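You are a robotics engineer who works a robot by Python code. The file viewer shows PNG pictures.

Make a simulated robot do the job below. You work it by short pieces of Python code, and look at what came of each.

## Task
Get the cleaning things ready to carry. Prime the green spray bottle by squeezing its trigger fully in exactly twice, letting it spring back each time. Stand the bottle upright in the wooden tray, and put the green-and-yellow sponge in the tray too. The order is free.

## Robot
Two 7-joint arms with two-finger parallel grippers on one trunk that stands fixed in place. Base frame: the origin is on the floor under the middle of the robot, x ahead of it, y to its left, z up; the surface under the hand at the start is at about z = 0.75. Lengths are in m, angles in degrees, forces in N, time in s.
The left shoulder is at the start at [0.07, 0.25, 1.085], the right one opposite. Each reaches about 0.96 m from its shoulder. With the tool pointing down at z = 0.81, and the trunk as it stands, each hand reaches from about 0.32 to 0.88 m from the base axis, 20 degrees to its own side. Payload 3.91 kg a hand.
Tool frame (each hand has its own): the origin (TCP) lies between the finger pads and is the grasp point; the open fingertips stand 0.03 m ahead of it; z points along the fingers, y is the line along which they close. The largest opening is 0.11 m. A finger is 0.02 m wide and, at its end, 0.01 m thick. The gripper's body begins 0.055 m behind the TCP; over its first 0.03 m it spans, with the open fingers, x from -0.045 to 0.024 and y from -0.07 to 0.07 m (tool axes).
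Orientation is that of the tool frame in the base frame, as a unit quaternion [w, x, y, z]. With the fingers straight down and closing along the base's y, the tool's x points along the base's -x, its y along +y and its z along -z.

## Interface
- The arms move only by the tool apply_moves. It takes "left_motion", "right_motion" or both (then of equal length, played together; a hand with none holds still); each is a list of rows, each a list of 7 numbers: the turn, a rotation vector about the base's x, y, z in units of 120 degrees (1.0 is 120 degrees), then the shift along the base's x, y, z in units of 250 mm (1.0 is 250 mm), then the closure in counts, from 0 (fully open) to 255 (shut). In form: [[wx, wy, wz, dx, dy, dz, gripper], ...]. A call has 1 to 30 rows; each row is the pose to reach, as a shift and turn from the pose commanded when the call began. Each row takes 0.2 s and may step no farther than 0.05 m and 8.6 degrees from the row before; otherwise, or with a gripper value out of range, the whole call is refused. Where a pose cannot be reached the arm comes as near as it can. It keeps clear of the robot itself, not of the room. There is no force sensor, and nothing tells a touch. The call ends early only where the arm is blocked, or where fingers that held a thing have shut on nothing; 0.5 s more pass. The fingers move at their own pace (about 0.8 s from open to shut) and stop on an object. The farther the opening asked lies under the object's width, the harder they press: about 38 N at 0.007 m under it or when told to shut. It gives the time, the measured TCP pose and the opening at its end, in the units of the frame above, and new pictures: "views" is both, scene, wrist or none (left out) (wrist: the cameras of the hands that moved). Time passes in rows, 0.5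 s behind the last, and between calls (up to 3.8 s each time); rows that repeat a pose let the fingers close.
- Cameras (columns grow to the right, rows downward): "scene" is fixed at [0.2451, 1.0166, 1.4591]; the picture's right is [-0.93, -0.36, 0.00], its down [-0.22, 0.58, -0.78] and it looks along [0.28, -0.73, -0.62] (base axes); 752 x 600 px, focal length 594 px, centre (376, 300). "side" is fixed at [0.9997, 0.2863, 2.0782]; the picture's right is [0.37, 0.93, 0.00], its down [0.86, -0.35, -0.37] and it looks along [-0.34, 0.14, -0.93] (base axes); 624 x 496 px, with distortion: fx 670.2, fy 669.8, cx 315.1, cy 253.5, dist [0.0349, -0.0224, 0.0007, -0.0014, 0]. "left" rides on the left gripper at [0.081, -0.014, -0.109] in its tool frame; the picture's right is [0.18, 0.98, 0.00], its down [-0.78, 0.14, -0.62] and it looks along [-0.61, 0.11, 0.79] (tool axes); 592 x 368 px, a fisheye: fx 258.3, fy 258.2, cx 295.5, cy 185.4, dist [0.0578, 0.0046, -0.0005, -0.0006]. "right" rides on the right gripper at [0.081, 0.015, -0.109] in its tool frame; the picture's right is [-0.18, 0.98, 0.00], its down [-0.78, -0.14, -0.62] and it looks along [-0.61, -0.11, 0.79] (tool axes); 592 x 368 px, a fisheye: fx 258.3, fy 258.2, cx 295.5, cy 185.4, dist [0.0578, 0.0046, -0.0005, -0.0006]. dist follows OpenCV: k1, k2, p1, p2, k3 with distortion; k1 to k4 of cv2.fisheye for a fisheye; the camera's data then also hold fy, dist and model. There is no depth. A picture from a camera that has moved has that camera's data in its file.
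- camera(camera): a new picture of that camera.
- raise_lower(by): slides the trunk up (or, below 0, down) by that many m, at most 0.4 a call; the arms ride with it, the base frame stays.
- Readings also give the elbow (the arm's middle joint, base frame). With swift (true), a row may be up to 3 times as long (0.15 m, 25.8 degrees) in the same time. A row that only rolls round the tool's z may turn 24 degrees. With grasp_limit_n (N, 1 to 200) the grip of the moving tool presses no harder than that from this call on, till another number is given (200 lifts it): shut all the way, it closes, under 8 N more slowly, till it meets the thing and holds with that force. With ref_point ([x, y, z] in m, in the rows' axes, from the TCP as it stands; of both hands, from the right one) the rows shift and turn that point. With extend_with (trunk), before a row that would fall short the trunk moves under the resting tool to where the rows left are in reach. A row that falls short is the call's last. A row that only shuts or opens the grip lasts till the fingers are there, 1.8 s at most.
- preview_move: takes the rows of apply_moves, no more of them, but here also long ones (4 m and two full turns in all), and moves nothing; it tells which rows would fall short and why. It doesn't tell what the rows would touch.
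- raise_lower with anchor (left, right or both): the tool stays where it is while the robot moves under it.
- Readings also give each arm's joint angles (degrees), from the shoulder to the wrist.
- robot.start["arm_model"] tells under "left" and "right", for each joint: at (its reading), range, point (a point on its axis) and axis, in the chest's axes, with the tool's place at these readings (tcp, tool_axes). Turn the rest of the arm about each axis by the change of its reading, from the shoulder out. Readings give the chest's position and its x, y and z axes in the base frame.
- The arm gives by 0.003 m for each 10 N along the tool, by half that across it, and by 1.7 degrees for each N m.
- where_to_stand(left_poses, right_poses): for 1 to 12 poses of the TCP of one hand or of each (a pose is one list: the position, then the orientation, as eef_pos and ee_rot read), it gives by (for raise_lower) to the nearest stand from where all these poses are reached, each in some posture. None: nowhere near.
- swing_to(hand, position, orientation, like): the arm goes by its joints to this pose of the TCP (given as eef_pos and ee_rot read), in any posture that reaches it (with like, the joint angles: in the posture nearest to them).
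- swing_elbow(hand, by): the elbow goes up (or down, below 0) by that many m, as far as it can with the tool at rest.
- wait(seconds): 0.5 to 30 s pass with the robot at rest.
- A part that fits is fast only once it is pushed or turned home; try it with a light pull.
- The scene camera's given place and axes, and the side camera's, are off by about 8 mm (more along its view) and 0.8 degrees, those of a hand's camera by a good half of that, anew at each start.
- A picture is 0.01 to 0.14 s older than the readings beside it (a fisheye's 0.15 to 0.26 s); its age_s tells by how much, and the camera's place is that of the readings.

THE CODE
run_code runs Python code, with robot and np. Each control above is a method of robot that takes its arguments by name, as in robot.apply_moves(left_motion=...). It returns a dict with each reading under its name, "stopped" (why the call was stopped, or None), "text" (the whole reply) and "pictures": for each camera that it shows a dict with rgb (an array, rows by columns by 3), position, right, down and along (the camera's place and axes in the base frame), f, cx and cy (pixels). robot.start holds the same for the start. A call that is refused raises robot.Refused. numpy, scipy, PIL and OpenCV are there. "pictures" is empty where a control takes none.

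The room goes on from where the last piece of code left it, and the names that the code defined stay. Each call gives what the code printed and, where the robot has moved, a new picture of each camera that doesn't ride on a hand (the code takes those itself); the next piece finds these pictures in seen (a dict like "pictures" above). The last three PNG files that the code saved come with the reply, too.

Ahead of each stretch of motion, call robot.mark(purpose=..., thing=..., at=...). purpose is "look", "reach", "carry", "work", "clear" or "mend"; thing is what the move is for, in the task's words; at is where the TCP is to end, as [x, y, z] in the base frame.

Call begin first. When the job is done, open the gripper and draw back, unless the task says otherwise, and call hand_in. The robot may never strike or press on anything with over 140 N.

Request:
begin()

```text
The code runs in /workdir/runs/start0.
time: 0.0
left_eef_pos: [0.3795, 0.4359, 1.1404]
left_ee_rot: [0.0, -0.001, 1.0, 0.0]
left_finger_gap: 0.1099
left_joint angles: [9.1, 113.7, 17.3, 117.6, 123.7, -100.7, 32.7]
left_elbow: [0.0613, 0.6143, 1.2534]
right_eef_pos: [0.5731, 0.0754, 1.1677]
right_ee_rot: [-0.001, -0.001, 1.0, 0.0]
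right_finger_gap: 0.1098
right_joint angles: [108.1, 2.3, -72.9, 69.9, -78.1, 112.3, -107.4]
right_elbow: [0.4502, -0.2432, 1.2151]
trunk travel left (down, up): [-0.52, 0.42]
chest position: [0.004, 0.0021, 1.0846]
chest axes: [[1.0, 0.0004, -0.0032], [-0.0004, 1.0, -0.0019], [0.0032, 0.0019, 1.0]]
at 0 s; pictures: scene, side
```

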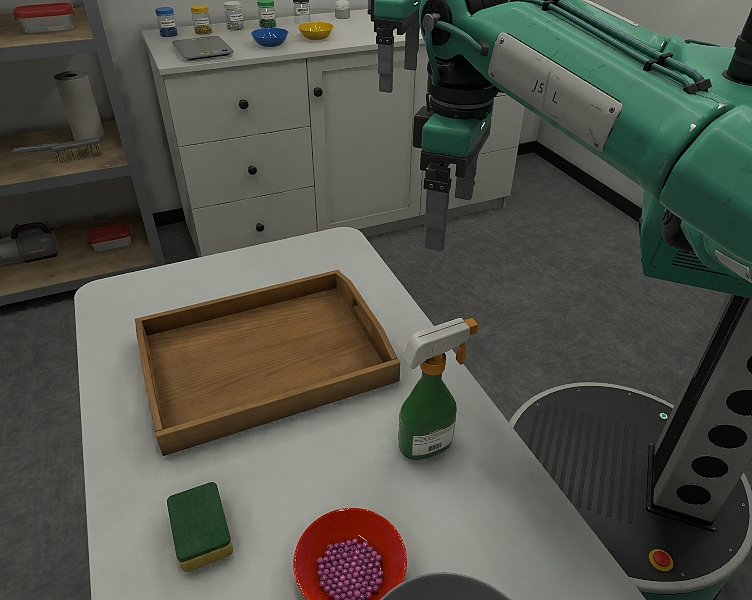

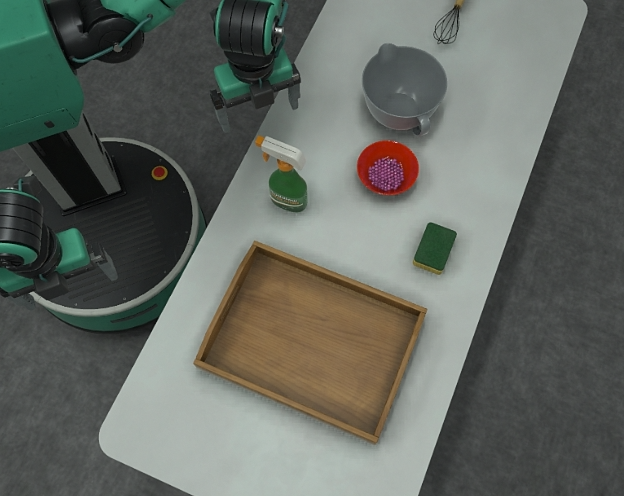

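```python
import cv2, json
from PIL import Image
print(robot.start.keys())
print(robot.start['text'])
print(robot.start['arm_model'])
P={}
for c in ['scene','side','left','right']:
    r=robot.camera(camera=c)
    p=r['pictures'][c]; P[c]=p
    print(c,{k:v for k,v in p.items() if k!='rgb'})
def crop(p,x0,y0,x1,y1,s,name):
    im=Image.fromarray(np.asarray(p['rgb']).astype(np.uint8)).crop((x0,y0,x1,y1)).resize(((x1-x0)*s,(y1-y0)*s),Image.BICUBIC)
    im.save(name)
crop(P['scene'],380,300,500,470,6,'a.png')
crop(P['side'],240,120,330,220,10,'b.png')
Image.fromarray(np.vstack([P['left']['rgb'],P['right']['rgb']]).astype(np.uint8)).save('c.png')
```

```text
dict_keys(['stopped', 'text', 'time', 'left_eef_pos', 'left_ee_rot', 'left_finger_gap', 'left_joint angles', 'left_elbow', 'right_eef_pos', 'right_ee_rot', 'right_finger_gap', 'right_joint angles', 'right_elbow', 'trunk travel left (down, up)', 'chest position', 'chest axes', 'pictures', 'arm_model'])
time: 0.0
left_eef_pos: [0.3795, 0.4359, 1.1404]
left_ee_rot: [0.0, -0.001, 1.0, 0.0]
left_finger_gap: 0.1099
left_joint angles: [9.1, 113.7, 17.3, 117.6, 123.7, -100.7, 32.7]
left_elbow: [0.0613, 0.6143, 1.2534]
right_eef_pos: [0.5731, 0.0754, 1.1677]
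right_ee_rot: [-0.001, -0.001, 1.0, 0.0]
right_finger_gap: 0.1098
right_joint angles: [108.1, 2.3, -72.9, 69.9, -78.1, 112.3, -107.4]
right_elbow: [0.4502, -0.2432, 1.2151]
trunk travel left (down, up): [-0.52, 0.42]
chest position: [0.004, 0.0021, 1.0846]
chest axes: [[1.0, 0.0004, -0.0032], [-0.0004, 1.0, -0.0019], [0.0032, 0.0019, 1.0]]
{'left': {'at': [9.07, 113.7, 17.3, 117.64, 123.66, -100.73, 32.71], 'range': [[-66.0, 170.0], [-23.0, 147.0], [-147.0, 147.0], [2.0, 144.0], [-164.0, 164.0], [-115.0, 115.0], [-172.0, 172.0]], 'point': [[0.0665, 0.1723, 0.0009], [0.0665, 0.2479, 0.001], [0.0588, 0.3577, 0.0488], [0.0587, 0.6115, 0.1689], [0.1636, 0.5637, 0.2022], [0.3715, 0.4301, 0.2498], [0.3718, 0.4303, 0.1948]], 'axis': [[0.0, -1.0, -0.0019], [0.987, -0.0003, 0.1609], [0.0647, -0.9149, -0.3985], [0.4341, 0.3854, -0.8143], [-0.826, 0.531, -0.189], [-0.5399, -0.8417, -0.0054], [-0.0054, -0.003, 1.0]], 'slides': [False, False, False, False, False, False, False], 'tcp': [0.3725, 0.4307, 0.0598], 'tool_axes': [[-1.0, -0.0005, -0.0054], [-0.0005, 1.0, 0.003], [0.0054, 0.003, -1.0]]}, 'right': {'at': [108.14, 2.35, -72.93, 69.87, -78.14, 112.28, -107.43], 'range': [[-66.0, 170.0], [-23.0, 147.0], [-147.0, 147.0], [2.0, 144.0], [-164.0, 164.0], [-115.0, 115.0], [-172.0, 172.0]], 'point': [[0.0666, -0.1765, 0.0002], [0.0666, -0.2521, 0.0001], [0.1804, -0.2571, 0.0377], [0.4449, -0.2496, 0.1315], [0.4956, -0.1525, 0.1807], [0.5647, 0.0694, 0.2771], [0.565, 0.0695, 0.2221]], 'axis': [[0.0, -1.0, -0.0019], [0.3143, 0.0018, -0.9493], [0.9485, -0.0415, 0.314], [-0.3119, -0.295, 0.9032], [0.2747, 0.882, 0.3829], [-0.9542, 0.2991, -0.0043], [0.0053, 0.0027, -1.0]], 'slides': [False, False, False, False, False, False, False], 'tcp': [0.5657, 0.0699, 0.0871], 'tool_axes': [[-1.0, -0.0005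, -0.0053], [-0.0005, 1.0, 0.0027], [0.0053, 0.0027, -1.0]]}}
scene {'position': array([0.2451, 1.0166, 1.4591]), 'right': array([-0.9346, -0.3556,  0.    ]), 'down': array([-0.2212,  0.5815, -0.7828]), 'along': array([ 0.2784, -0.7317, -0.6222]), 'f': 593.9, 'cx': 376.0, 'cy': 300.0, 'age_s': 0.126}
side {'position': array([0.9997, 0.2863, 2.0782]), 'right': array([0.3722, 0.9282, 0.    ]), 'down': array([ 0.8623, -0.3457, -0.3701]), 'along': array([-0.3435,  0.1377, -0.929 ]), 'f': 670.2, 'cx': 315.1, 'cy': 253.5, 'fy': 669.8, 'dist': array([ 0.0349, -0.0224,  0.0007, -0.0014,  0.    ]), 'model': 'radial', 'age_s': 0.107}
left {'position': array([0.2994, 0.422 , 1.2511]), 'right': array([-0.1789,  0.9838, -0.0013]), 'down': array([0.7767, 0.142 , 0.6137]), 'along': array([ 0.604 ,  0.1088, -0.7896]), 'f': 258.3, 'cx': 295.5, 'cy': 185.4, 'fy': 258.2, 'dist': array([ 0.0578,  0.0046, -0.0005, -0.0006]), 'model': 'fisheye', 'age_s': 0.195}
right {'position': array([0.4927, 0.0891, 1.2751]), 'right': array([ 0.1781,  0.984 , -0.0016]), 'down': array([ 0.7766, -0.1396,  0.6143]), 'along': array([ 0.6043, -0.1107, -0.789 ]), 'f': 258.3, 'cx': 295.5, 'cy': 185.4, 'fy': 258.2, 'dist': array([ 0.0578,  0.0046, -0.0005, -0.0006]), 'model': 'fisheye', 'age_s': 0.195}
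at 0 s; pictures: a.png, b.png, c.png
```

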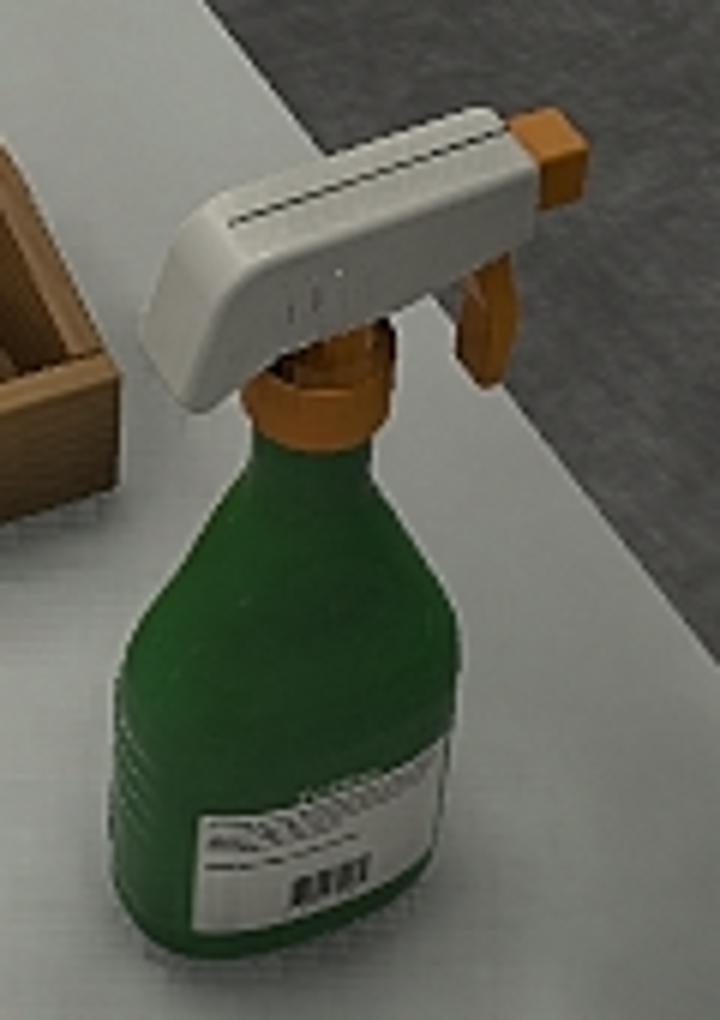

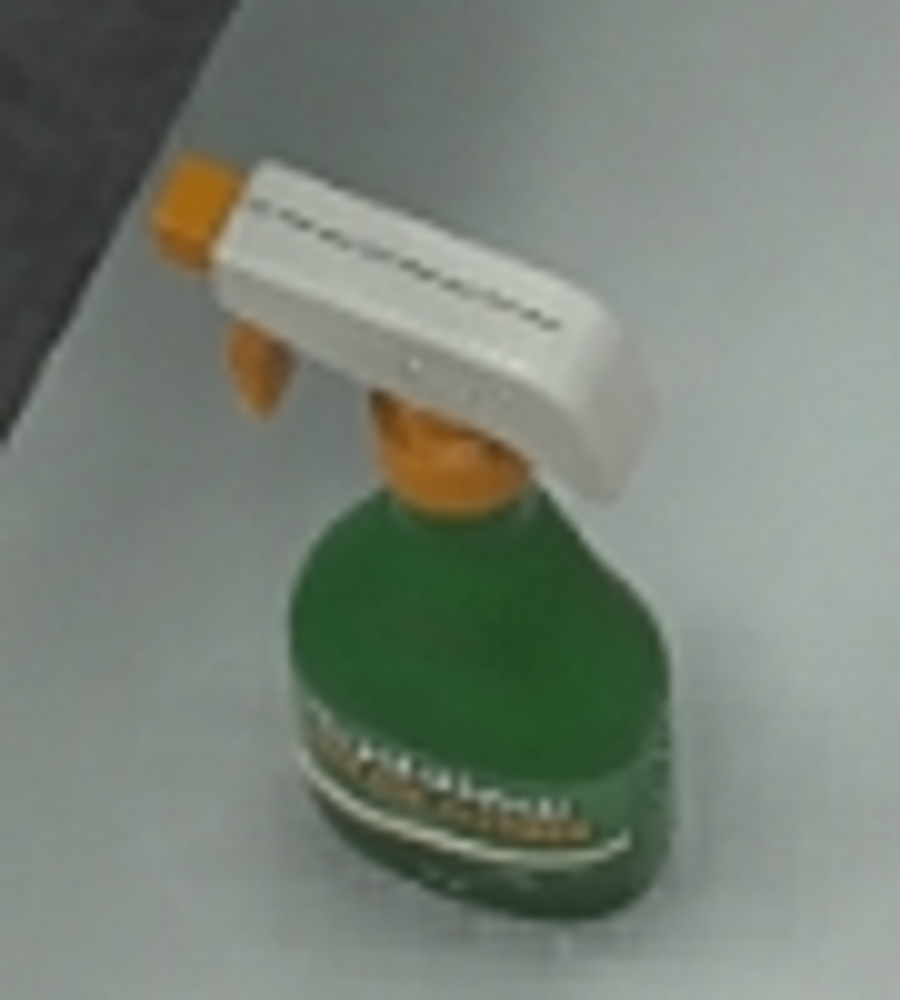

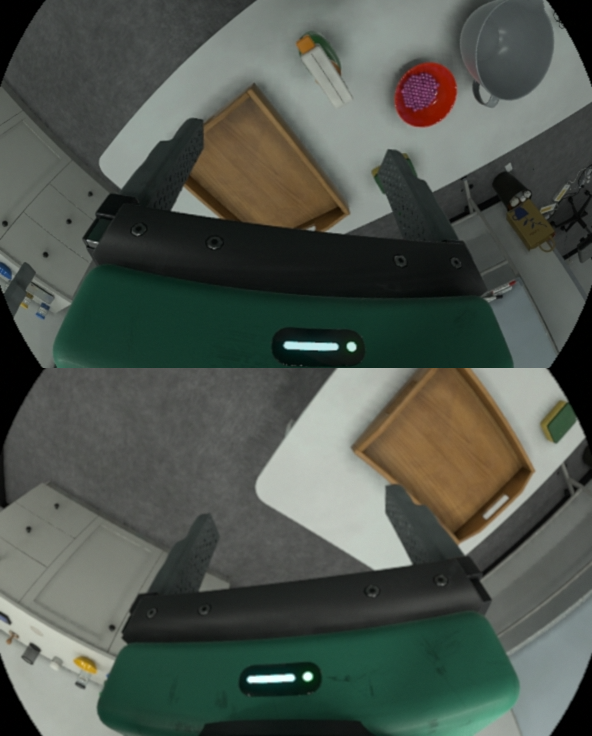

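```python
from scipy.spatial.transform import Rotation as R
def ray(p,u,v):
    K=np.array([[p['f'],0,p['cx']],[0,p.get('fy',p['f']),p['cy']],[0,0,1.]])
    pt=np.array([[[u,v]]],float)
    m=p.get('model')
    if m=='fisheye': x,y=cv2.fisheye.undistortPoints(pt,K,np.array(p['dist'],float))[0,0]
    elif m=='radial': x,y=cv2.undistortPoints(pt,K,np.array(p['dist'],float))[0,0]
    else: x,y=(u+.5-p['cx'])/p['f'],(v+.5-p['cy'])/p['f']
    d=x*np.array(p['right'])+y*np.array(p['down'])+np.array(p['along'])
    return np.array(p['position'],float),d/np.linalg.norm(d)
def proj(p,X):
    X=np.atleast_2d(np.array(X,float))
    M=np.array([p['right'],p['down'],p['along']]); C=(X-p['position'])@M.T
    K=np.array([[p['f'],0,p['cx']],[0,p.get('fy',p['f']),p['cy']],[0,0,1.]])
    m=p.get('model')
    if m=='fisheye': return cv2.fisheye.projectPoints(C[:,None,:],np.zeros(3),np.zeros(3),K,np.array(p['dist'],float))[0][:,0]
    if m=='radial': return cv2.projectPoints(C[:,None,:],np.zeros(3),np.zeros(3),K,np.array(p['dist'],float))[0][:,0]
    return C[:,:2]/C[:,2:]*p['f']+[p['cx']-.5,p['cy']-.5]
def tri(obs):
    A=np.zeros((3,3));b=np.zeros(3);rs=[ray(*o) for o in obs]
    for o,d in rs:
        M=np.eye(3)-np.outer(d,d);A+=M;b+=M@o
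    X=np.linalg.solve(A,b)
    return X.round(4),[round(float(np.linalg.norm(np.cross(X-o,d))),4) for o,d in rs]
def onz(p,u,v,z):
    o,d=ray(p,u,v);return (o+d*(z-o[2])/d[2]).round(4)
def un(x0,y0,s): return lambda u,v:(x0+u/s-.5,y0+v/s-.5)
a=un(380,300,6);b=un(240,120,10)
for n,pa,pb in [('line front',(505,127),(250,203)),('line back',(229,226),(562,328)),('trigger tip',(487,387),(264,417)),('nozzle top',(547,133),(198,193))]:
    print(n,tri([(P['scene'],*a(*pa)),(P['side'],*b(*pb))]))
for n,pa,pb in [('tray c1',(399,361),(254,241)),('c2',(158,435),(427,309)),('c3',(136,320),(377,438)),('c4',(339,270),(194,362))]:
    print(n,tri([(P['scene'],*pa),(P['side'],*pb)]))
crop(P['left'],270,10,380,120,9,'a.png')
crop(P['scene'],120,250,420,590,3,'b.png')
crop(P['side'],180,200,480,460,4,'c.png')
```

```text
line front (array([0.3421, 0.4477, 0.9759]), [0.0013, 0.0013])
line back (array([0.3875, 0.4936, 0.9723]), [0.0015, 0.0015])
trigger tip (array([0.3408, 0.4441, 0.8964]), [0.0, 0.0])
nozzle top (array([0.334 , 0.4401, 0.971 ]), [0.0018, 0.0018])
tray c1 (array([0.4517, 0.3691, 0.7947]), [0.0003, 0.0003])
c2 (array([0.7171, 0.6343, 0.8007]), [0.0045, 0.0045])
c3 (array([0.9067, 0.4422, 0.7992]), [0.0046, 0.0046])
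c4 (array([0.6441, 0.1735, 0.7912]), [0.003, 0.003])
at 0 s; pictures: a.png, b.png, c.png
```

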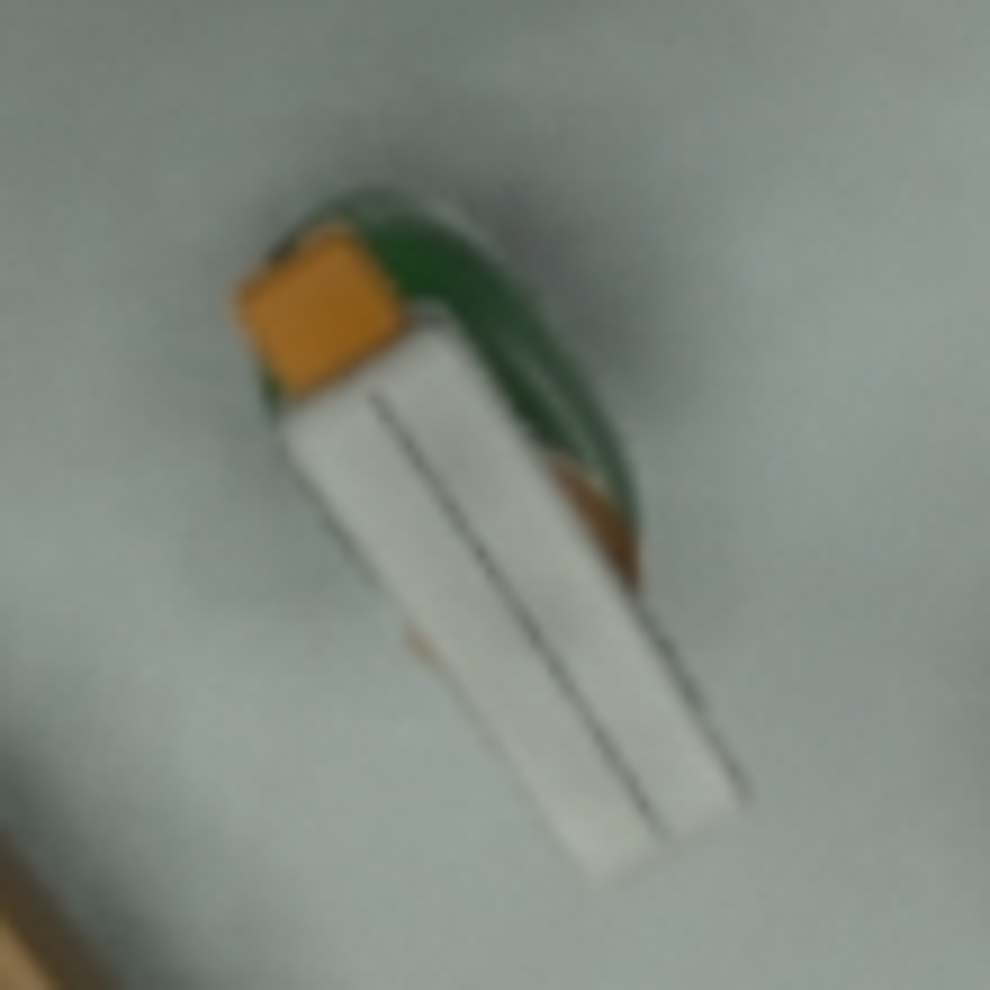

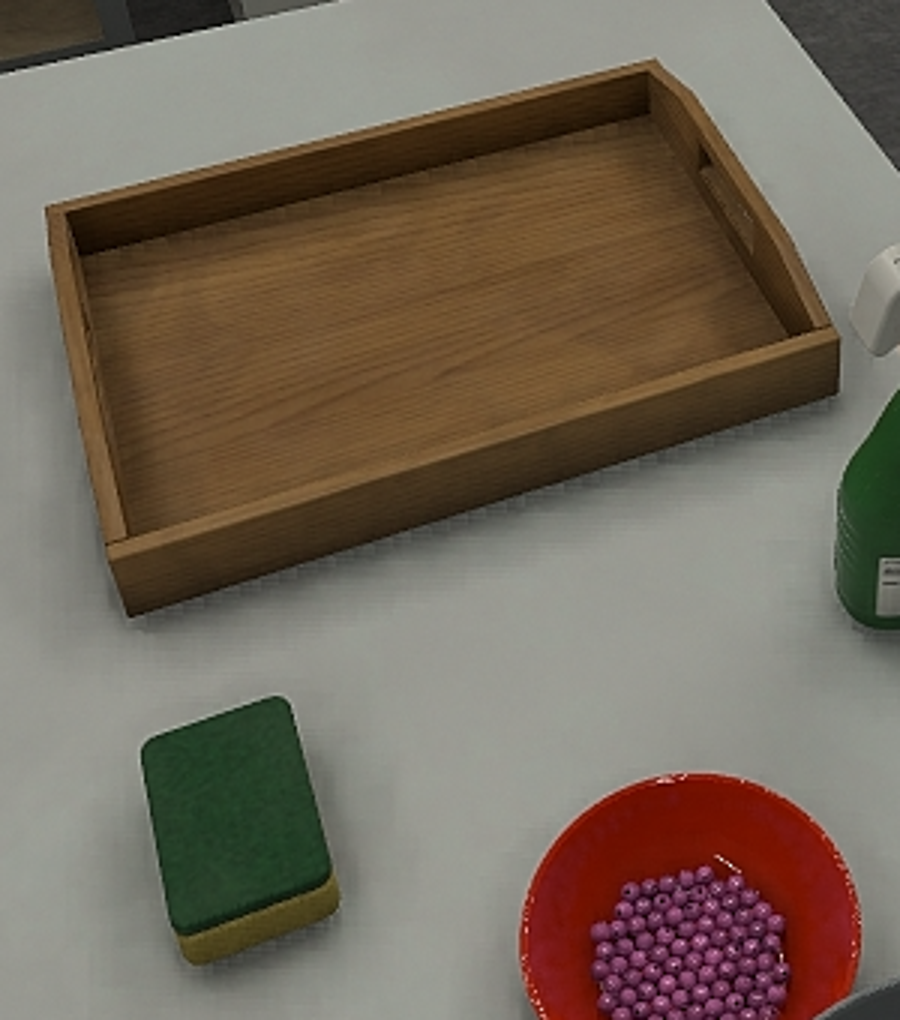

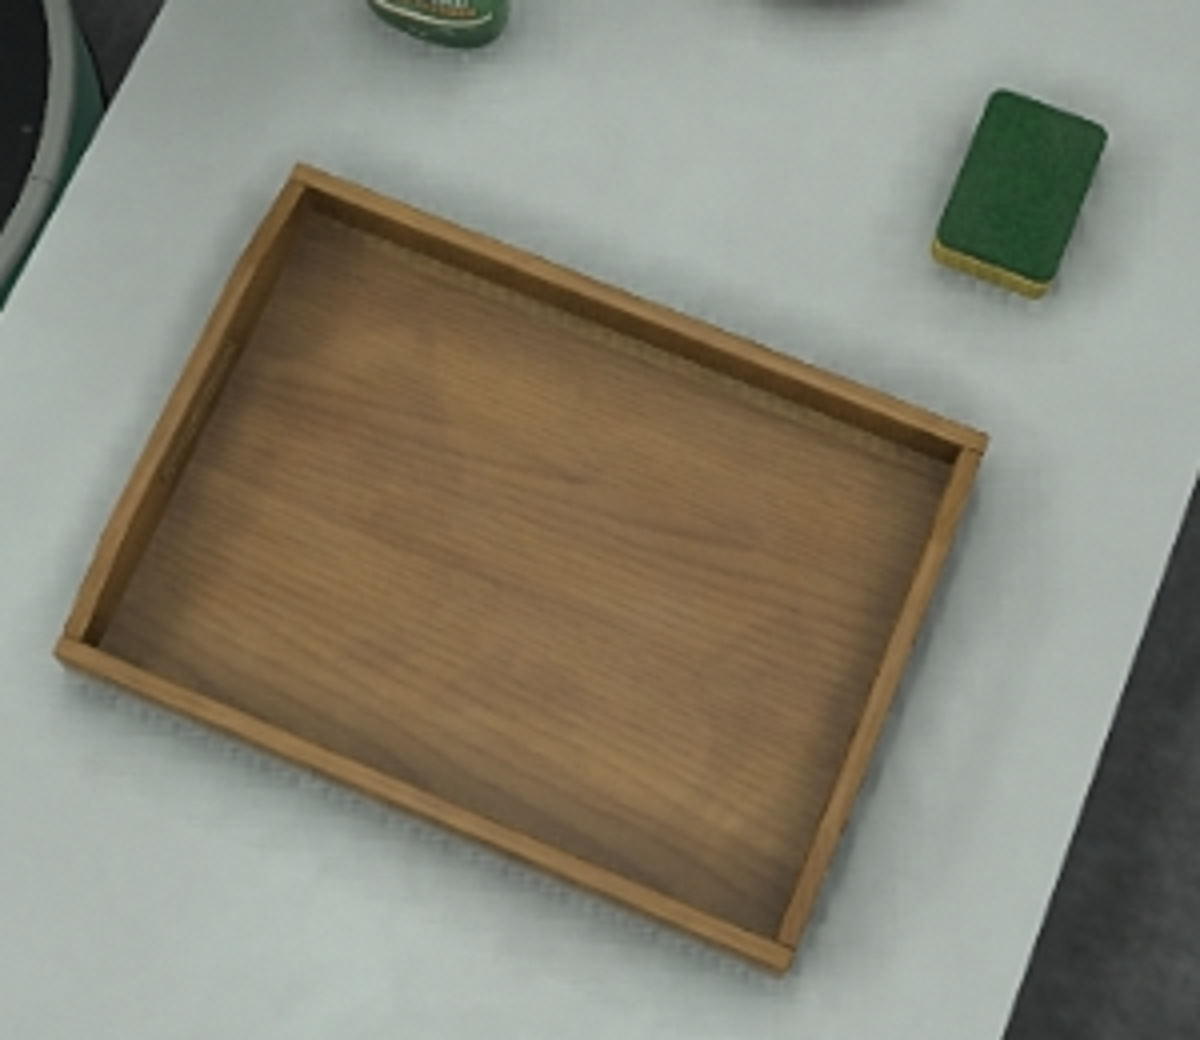

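```python
crop(P['left'],160,60,460,260,4,'a.png')
crop(P['right'],330,0,592,200,5,'b.png')
im1=Image.fromarray(P['scene']['rgb']).crop((360,20,490,270)).resize((520,1000),Image.BICUBIC)
im2=Image.fromarray(P['side']['rgb']).crop((200,50,320,140)).resize((720,540),Image.BICUBIC)
im3=Image.fromarray(P['side']['rgb']).crop((10,235,130,311)).resize((720,456),Image.BICUBIC)
im=Image.new('RGB',(1240,1000));im.paste(im1,(0,0));im.paste(im2,(520,0));im.paste(im3,(520,540));im.save('c.png')
```

```text
at 0 s; pictures: a.png, b.png, c.png
```

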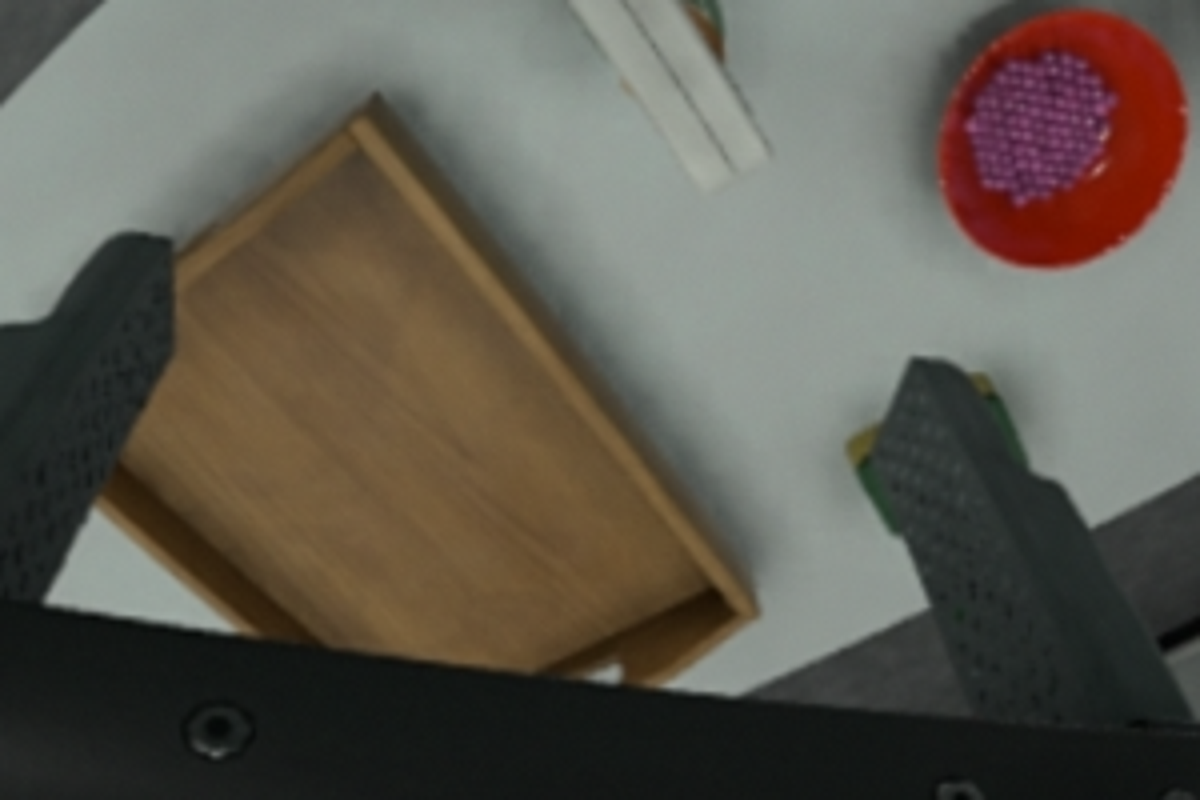

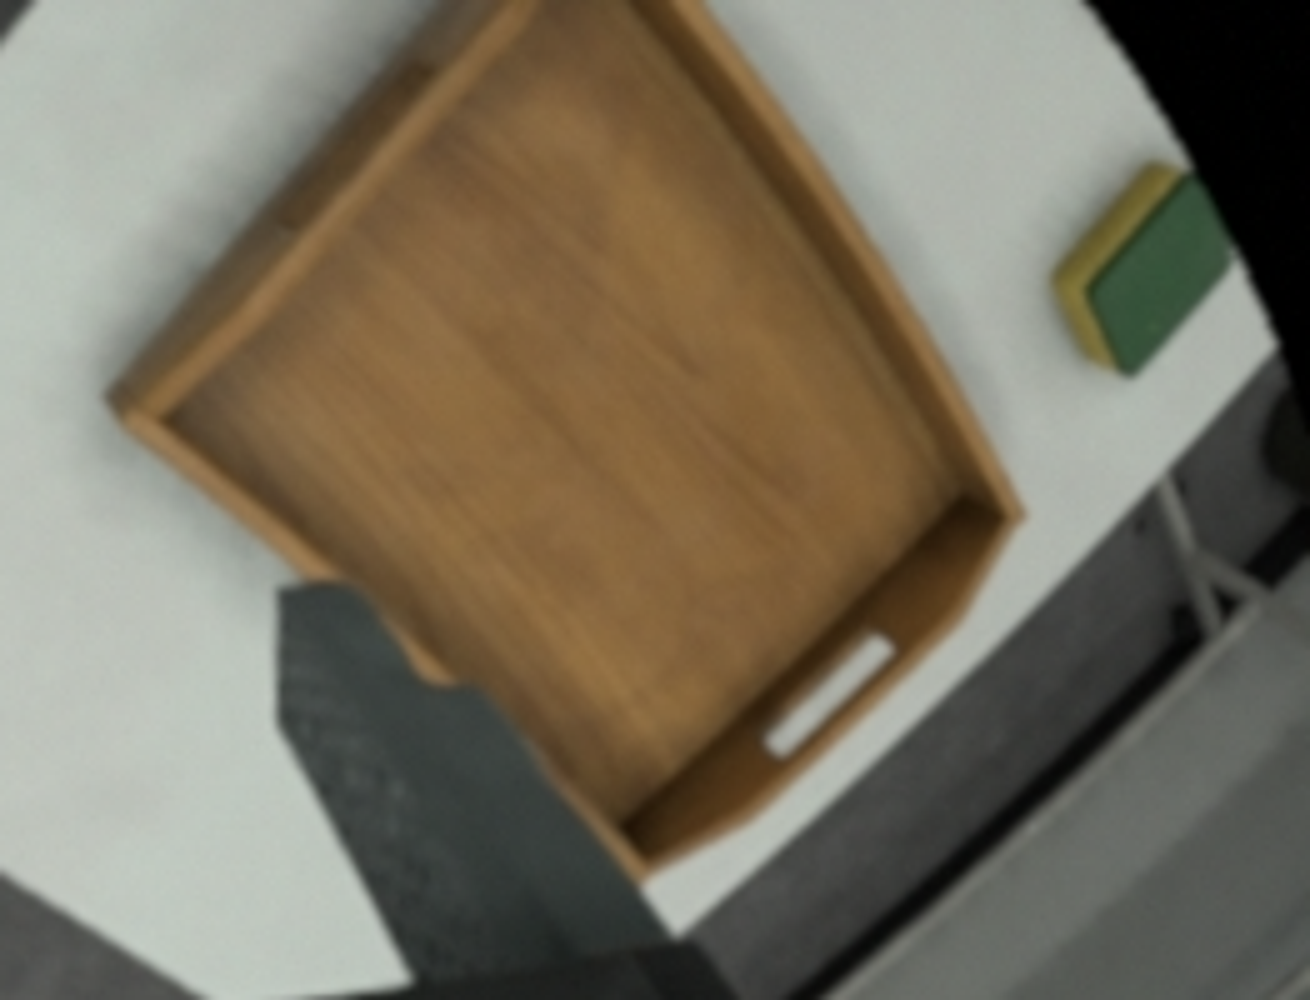

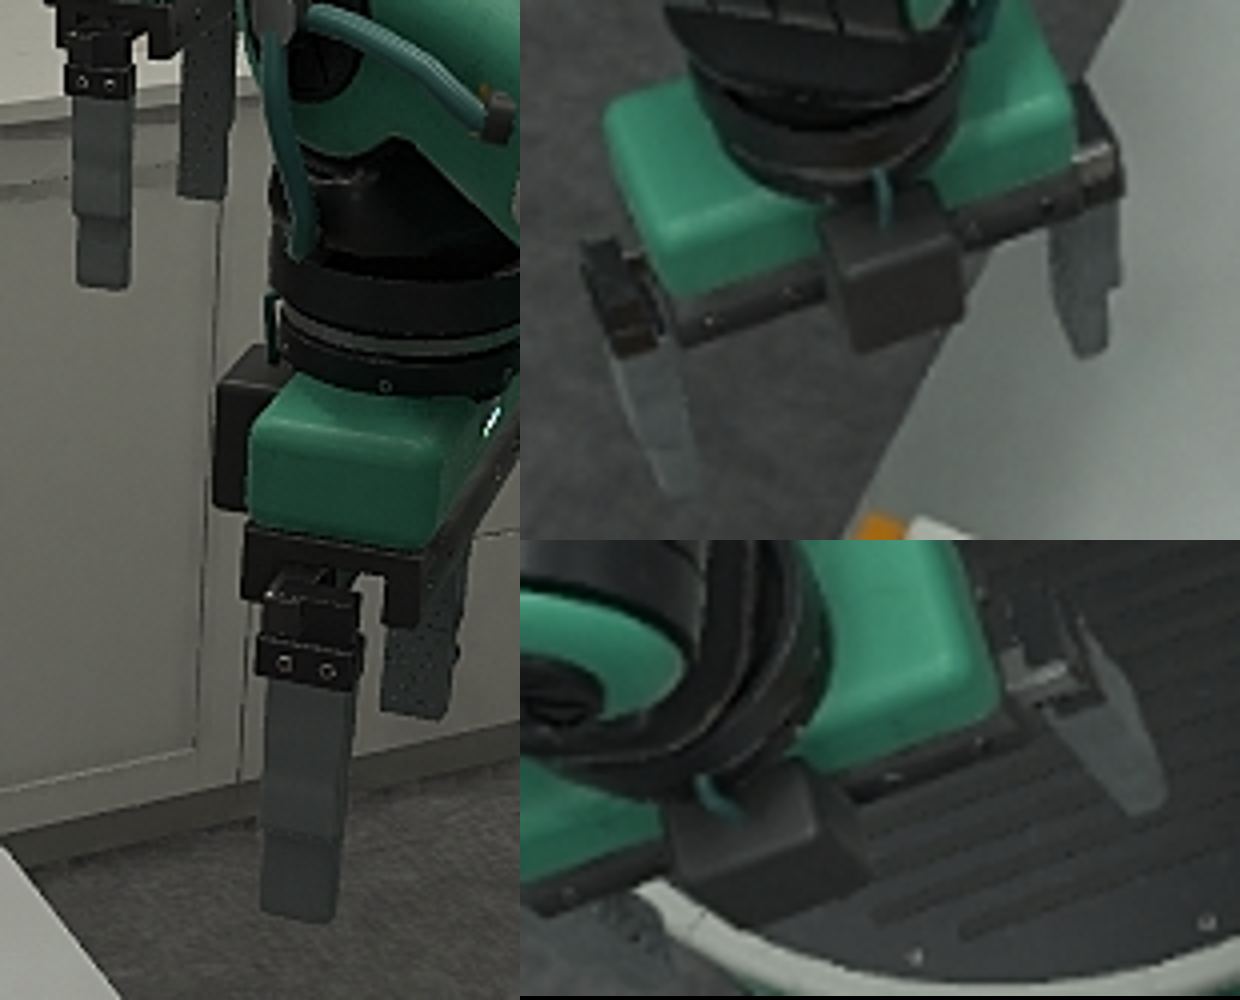

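```python
from scipy.optimize import least_squares
def Rq(q): return R.from_quat([q[1],q[2],q[3],q[0]])
def toq(r): q=r.as_quat(); return [float(q[3]),float(q[0]),float(q[1]),float(q[2])]
S=robot.start
def tool(r,h,v): return np.array(r[h+'_eef_pos'])+Rq(r[h+'_ee_rot']).apply(v)
sa=un(380,300,6); sb=un(120,250,3); sc=un(360,20,4)
da=un(240,120,10); db=un(180,200,4); dc=lambda u,v:un(200,50,6)(u-520,v); dd=lambda u,v:un(10,235,6)(u-520,v-540)
la=un(270,10,9); lb=un(160,60,4); rb=un(330,0,5)
free={'lf':{'scene':sa(505,127),'side':da(250,203),'left':la(371,394)},
'lb':{'scene':sa(229,226),'side':da(562,328),'left':la(665,838)},
'tt':{'scene':sa(487,387),'side':da(264,417)},
'nz':{'scene':sa(547,133),'side':da(198,193),'left':la(320,315)},
'c1':{'scene':sb(839,335),'side':db(299,163),'left':lb(362,111)},
'c1b':{'scene':sb(837,393),'left':lb(378,91)},
'c2':{'scene':sb(109,560),'side':db(989,437),'left':lb(758,616),'right':rb(1026,517)},
'c2b':{'scene':sb(129,617)},
'c3':{'scene':sb(46,207),'side':db(790,966),'right':rb(642,880)},
'c4':{'scene':sb(655,59),'side':db(54,650),'right':rb(124,424)}}
free.pop('c2b')
known=[('left',lb(172,238),tool(S,'left',[.01,-.055,.03]),1.5),('left',lb(175,352),tool(S,'left',[-.01,-.055,.03]),1.5),
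('left',lb(914,357),tool(S,'left',[.01,.055,.03]),1.5),('left',lb(872,460),tool(S,'left',[-.01,.055,.03]),1.5),
('right',rb(279,592),tool(S,'right',[.01,.055,.03]),1.5),('right',rb(278,718),tool(S,'right',[-.01,.055,.03]),1.5),
('scene',sc(413,716),tool(S,'left',[0,-.055,.03]),1),('scene',sc(297,917),tool(S,'left',[0,.063,.03]),1.5),
('scene',sc(200,198),tool(S,'right',[0,-.055,.03]),1),('scene',sc(102,290),tool(S,'right',[0,.063,.03]),1.5),
('side',dc(1092,355),tool(S,'left',[-.01,.059,.03]),1),('side',dc(683,495),tool(S,'left',[-.01,-.059,.03]),1),('side',dd(1147,810),tool(S,'right',[-.01,.059,.03]),1)]
cams=['scene','side','left','right']
def adj(p,d):
    q=dict(p); M=np.array([p['right'],p['down'],p['along']]).T
    M2=M@R.from_rotvec(d[3:]).as_matrix()
    q['position']=np.array(p['position'])+M@d[:3]; q['right'],q['down'],q['along']=M2.T
    return q
names=list(free)
X0=np.array([tri([(P[c],*uv) for c,uv in free[n].items()])[0] for n in names])
def res(x):
    D=x[:24].reshape(4,6);X=x[24:].reshape(-1,3);Q={c:adj(P[c],D[i]) for i,c in enumerate(cams)};o=[]
    for i,n in enumerate(names):
        for c,uv in free[n].items(): o+=list((proj(Q[c],X[i])[0]-uv)/0.6)
    for c,uv,Y,s in known: o+=list((proj(Q[c],Y)[0]-uv)/s)
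    z=[X[names.index(k)][2] for k in ['c1','c2','c3','c4']]; o+=list((z-np.mean(z))/0.0005)
    for i in range(4):
        k=1 if i<2 else .55
        o+=list(D[i,:3]/(np.array([.005,.005,.008])*k))+list(D[i,3:]/(np.radians(.5)*k))
    return np.array(o)
s=least_squares(res,np.r_[np.zeros(24),X0.ravel()],x_scale=.01)
D=dict(zip(cams,s.x[:24].reshape(4,6)));X=dict(zip(names,s.x[24:].reshape(-1,3)))
np.set_printoptions(suppress=True,precision=4,linewidth=150)
print(s.fun.round(1))
for c in cams: print(c,D[c][:3],np.degrees(D[c][3:]))
for n in names: print(n,X[n])
Q={c:adj(P[c],D[c]) for c in cams}
u=X['lf']-X['lb'];u[2]=0;u/=np.linalg.norm(u);print('dir',np.degrees(np.arctan2(u[1],u[0])))
def rect(p,O,e1,e2,r1,r2,s=4000,grid=.01):
    a=np.arange(r1[0],r1[1],1/s);b=np.arange(r2[1],r2[0],-1/s);A,B=np.meshgrid(a,b)
    W=np.array(O)+A[...,None]*np.array(e1)+B[...,None]*np.array(e2)
    st=8
    uv=proj(p,W[::st,::st].reshape(-1,3)).reshape(*W[::st,::st].shape[:2],2).astype(np.float32)
    gx,gy=np.meshgrid(np.arange(len(a))/st,np.arange(len(b))/st)
    uv=cv2.remap(uv,gx.astype(np.float32),gy.astype(np.float32),cv2.INTER_LINEAR,borderMode=cv2.BORDER_REPLICATE)
    im=cv2.remap(np.asarray(p['rgb']).astype(np.uint8),uv[...,0],uv[...,1],cv2.INTER_CUBIC)
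    im=np.clip(im*1.35,0,255).astype(np.uint8);ov=im.copy()
    for g in np.arange(np.ceil(r1[0]/grid),r1[1]/grid):
        x=int(round((g*grid-r1[0])*s));cv2.line(ov,(x,0),(x,len(b)),(0,255,255),1);cv2.putText(im,'%d'%round(g*grid*1000),(x+1,12),0,.38,(255,255,0),1);cv2.putText(ov,'%d'%round(g*grid*1000),(x+1,12),0,.38,(255,255,0),1)
    for g in np.arange(np.ceil(r2[0]/grid),r2[1]/grid):
        y=int(round((r2[1]-g*grid)*s));cv2.line(ov,(0,y),(len(a),y),(0,255,255),1)
        for I in (im,ov): cv2.putText(I,'%d'%round(g*grid*1000),(1,y-2),0,.38,(255,255,0),1)
    return cv2.addWeighted(im,.75,ov,.25,0)
O=np.r_[X['lb'][:2],0]
Image.fromarray(np.hstack([rect(Q[c],O,u,[0,0,1],(-.04,.11),(.73,.99)) for c in ['scene','side']])).save('a.png')
```

```text
[ 0.3  0.1 -0.4  0.1  0.2  0.4  0.3 -0.3  0.9  0.4 -0.1 -0.3 -1.   0.4 -1.2 -1.  -0.1 -0.4  0.4  0.5  0.1 -0.4  0.8  0.9 -0.7 -0.  -0.   1.4 -0.4
 -0.2  0.1 -0.5  0.1 -0.2  0.1  0.1  0.4  0.8 -0.3 -0.7 -0.2  0.3 -0.6 -0.3  0.2  0.9  0.6 -0.   0.6  0.5 -0.2 -0.1  0.4 -0.6  0.2  0.4 -0.5 -0.5
 -0.9 -0.3  0.1 -0.8  0.1  1.4 -0.4 -0.   0.3 -0.3 -0.6 -0.2 -0.1 -0.8 -0.2 -0.   1.8 -0.5 -0.2  0.3  0.1 -0.1 -0.1  0.1 -0.6 -0.6 -0.8 -0.2 -0.2
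 -1.6  0.7  0.4  0.8 -0.2 -0.4  0.5 -0.4 -0.4  2.3 -2.3  0.8 -0.  -0.2  1.8 -0.3 -1.  -0.3 -0.3]
scene [-0.003  -0.0029 -0.0063] [-0.1012 -0.0819 -0.7968]
side [0.0037 0.0021 0.0065] [-0.1046 -0.1974  0.2667]
left [-0.001  -0.0011  0.0101] [-0.6255  0.2116 -0.0113]
right [-0.0005  0.005  -0.0012] [-0.2826 -0.0812 -0.0793]
lf [0.3465 0.4455 0.9757]
lb [0.3923 0.492  0.9716]
tt [0.3442 0.4418 0.8959]
nz [0.339  0.4384 0.9713]
c1 [0.4536 0.3678 0.7928]
c1b [0.4539 0.3693 0.7511]
c2 [0.7215 0.6352 0.7927]
c3 [0.9155 0.44   0.7927]
c4 [0.6493 0.1726 0.7928]
dir -134.53001177723417
at 0 s; pictures: a.png
```

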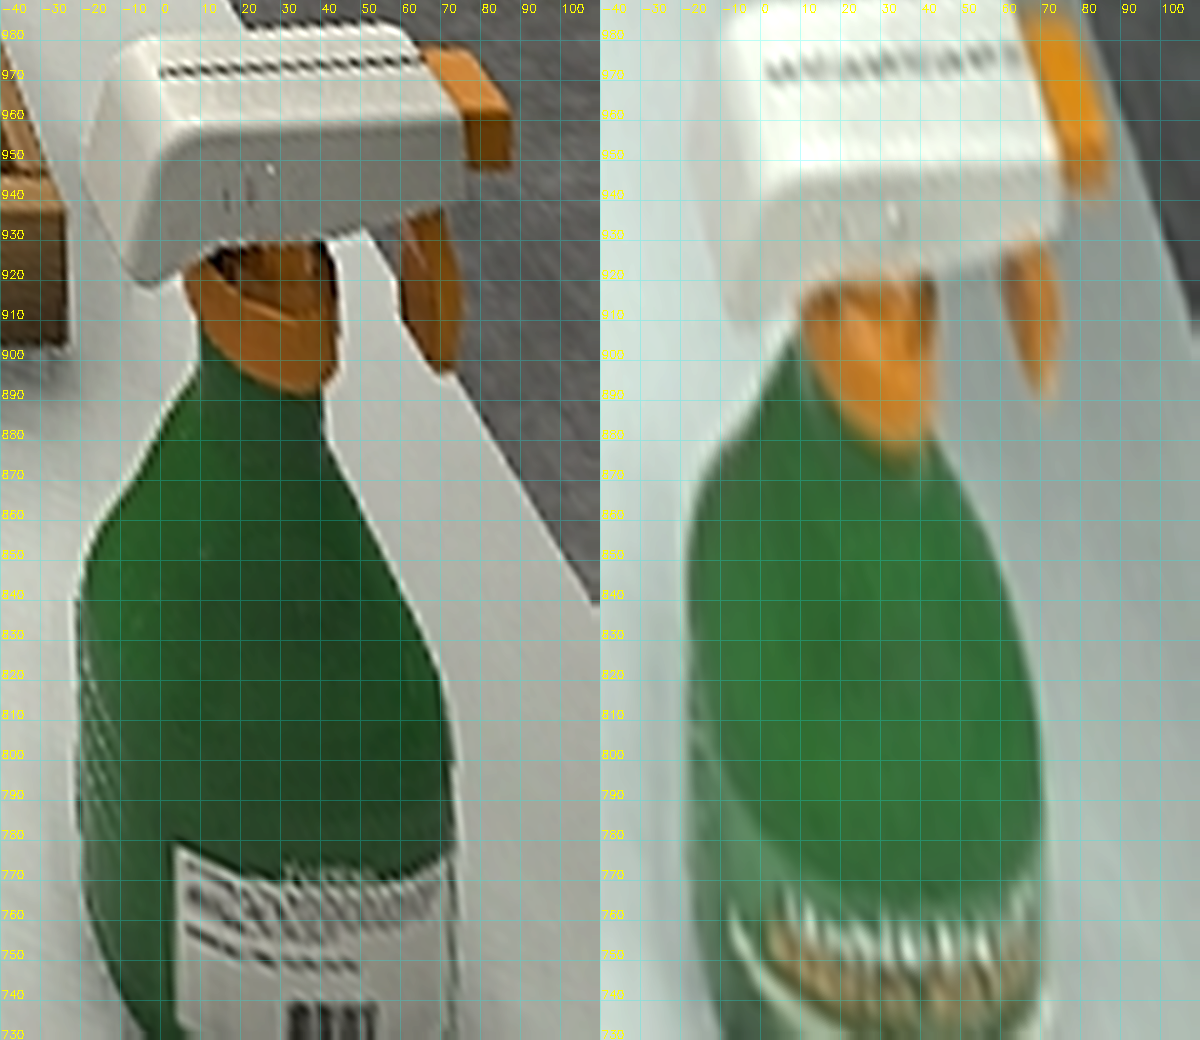

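```python
for n,pa,pb in [('s1',(143,743),(1052,281)),('s2',(287,697),(938,238)),('s3',(330,866),(995,90)),('s4',(176,926),(1106,127))]:
    print(n,tri([(Q['scene'],*sb(*pa)),(Q['side'],*db(*pb))]))
print('floor c4',tri([(Q['scene'],*sb(649,113)),(Q['side'],*db(99,643))]))
print('floor c2',tri([(Q['left'],*lb(712,588)),(Q['right'],*rb(963,496))]))
Image.fromarray(np.hstack([rect(Q[c],[0,0,.782],[1,0,0],[0,1,0],(.55,.70),(.63,.78)) for c in ['scene','side']])).save('a.png')
from scipy.interpolate import PchipInterpolator
from scipy.spatial.transform import Slerp
DOWN=Rq([0,0,1,0])
def yawR(a): return R.from_euler('z',a,degrees=True)*DOWN
def cnt(gap): return float(np.clip(255*(1-gap/.11),0,255))
CMD={h:[np.array(S[h+'_eef_pos']),DOWN,.11] for h in ['left','right']}
def rows(h,poses):
    p0,r0,_=CMD[h]
    return [[*map(float,(r*r0.inv()).as_rotvec(degrees=True)/120),*map(float,(np.array(p)-p0)/.25),cnt(g)] for p,r,g in poses]
def bez(h,pts,r1,g1,n,rs=(0,1),gs=(0,1),start=None):
    p0,r0,g0=start or CMD[h]; C=np.array([p0]+[np.array(p,float) for p in pts]); sl=Slerp([0,1],R.concatenate([r0,r1])); out=[]
    ease=lambda t:.4*t+.6*(3*t*t-2*t**3)
    for i in range(1,n+1):
        t=i/n; e=3*t*t-2*t**3; e=.2*t+.8*e; B=C.copy()
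        while len(B)>1: B=B[:-1]*(1-e)+B[1:]*e
        out.append((B[0],sl(float(np.clip(ease(np.clip((t-rs[0])/(rs[1]-rs[0]),0,1)),0,1))),g0+(g1-g0)*np.clip((t-gs[0])/(gs[1]-gs[0]),0,1)))
    return out
def steps(h,poses):
    L=[tuple(CMD[h])]+list(poses)
    return round(max(np.linalg.norm(b[0]-a[0]) for a,b in zip(L,L[1:])),4),round(max(np.degrees((b[1]*a[1].inv()).magnitude()) for a,b in zip(L,L[1:])),1)
def go(left=None,right=None,**kw):
    global last
    a={h+'_motion':rows(h,m) for h,m in [('left',left),('right',right)] if m}
    last=robot.apply_moves(**a,**kw)
    for h,m in [('left',left),('right',right)]:
        if m: CMD[h]=[np.array(m[-1][0]),m[-1][1],m[-1][2]]
    print('STOPPED:',last['stopped']);print(last['text']);return last
def pv(left=None,right=None):
    print(robot.preview_move(**{h+'_motion':rows(h,m) for h,m in [('left',left),('right',right)] if m})['text'])
AX=O+.025*u; print(AX)
pv(left=[([.3748,.4742,.973],yawR(45.5),.07),([.40,.46,1.07],yawR(45),.07),([.657,.347,1.07],yawR(0),.07),([.657,.347,.98],yawR(0),.07),([.657,.37,1.06],yawR(0),.07),([.625,.705,.88],yawR(-45),.11),([.625,.705,.785],yawR(-45),.11),([.67,.6,.9],yawR(-45),.11),([.727,.489,.795],yawR(-45),.11)])
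SIDE=R.from_matrix(np.array([[0,0,1],[1,0,0],[0,1,0]]).T)
pv(right=[([.64,.26,.915],SIDE,.1),([.64,.34,.915],SIDE,.1)])
```

```text
s1 (array([0.6551, 0.7041, 0.7795]), [0.0005, 0.0005])
s2 (array([0.6111, 0.6606, 0.7779]), [0.0006, 0.0006])
s3 (array([0.5479, 0.7235, 0.7811]), [0.0, 0.0])
s4 (array([0.5898, 0.7679, 0.7823]), [0.0006, 0.0006])
floor c4 (array([0.6461, 0.1914, 0.7635]), [0.0008, 0.0008])
floor c2 (array([0.7174, 0.6054, 0.7757]), [0.0004, 0.0004])
[0.3747 0.4742 0.    ]
left hand would fall short: row 7, 9 (row 7: joint 1, 5 at its end (1 is at the shoulder); short by 0.036 m and 0.0 degrees; another posture of the arm reaches the last pose; with extend_with the robot looks for a place from which the rows are in reach)
every row is in reach
at 0 s; pictures: scene, side, a.png
```

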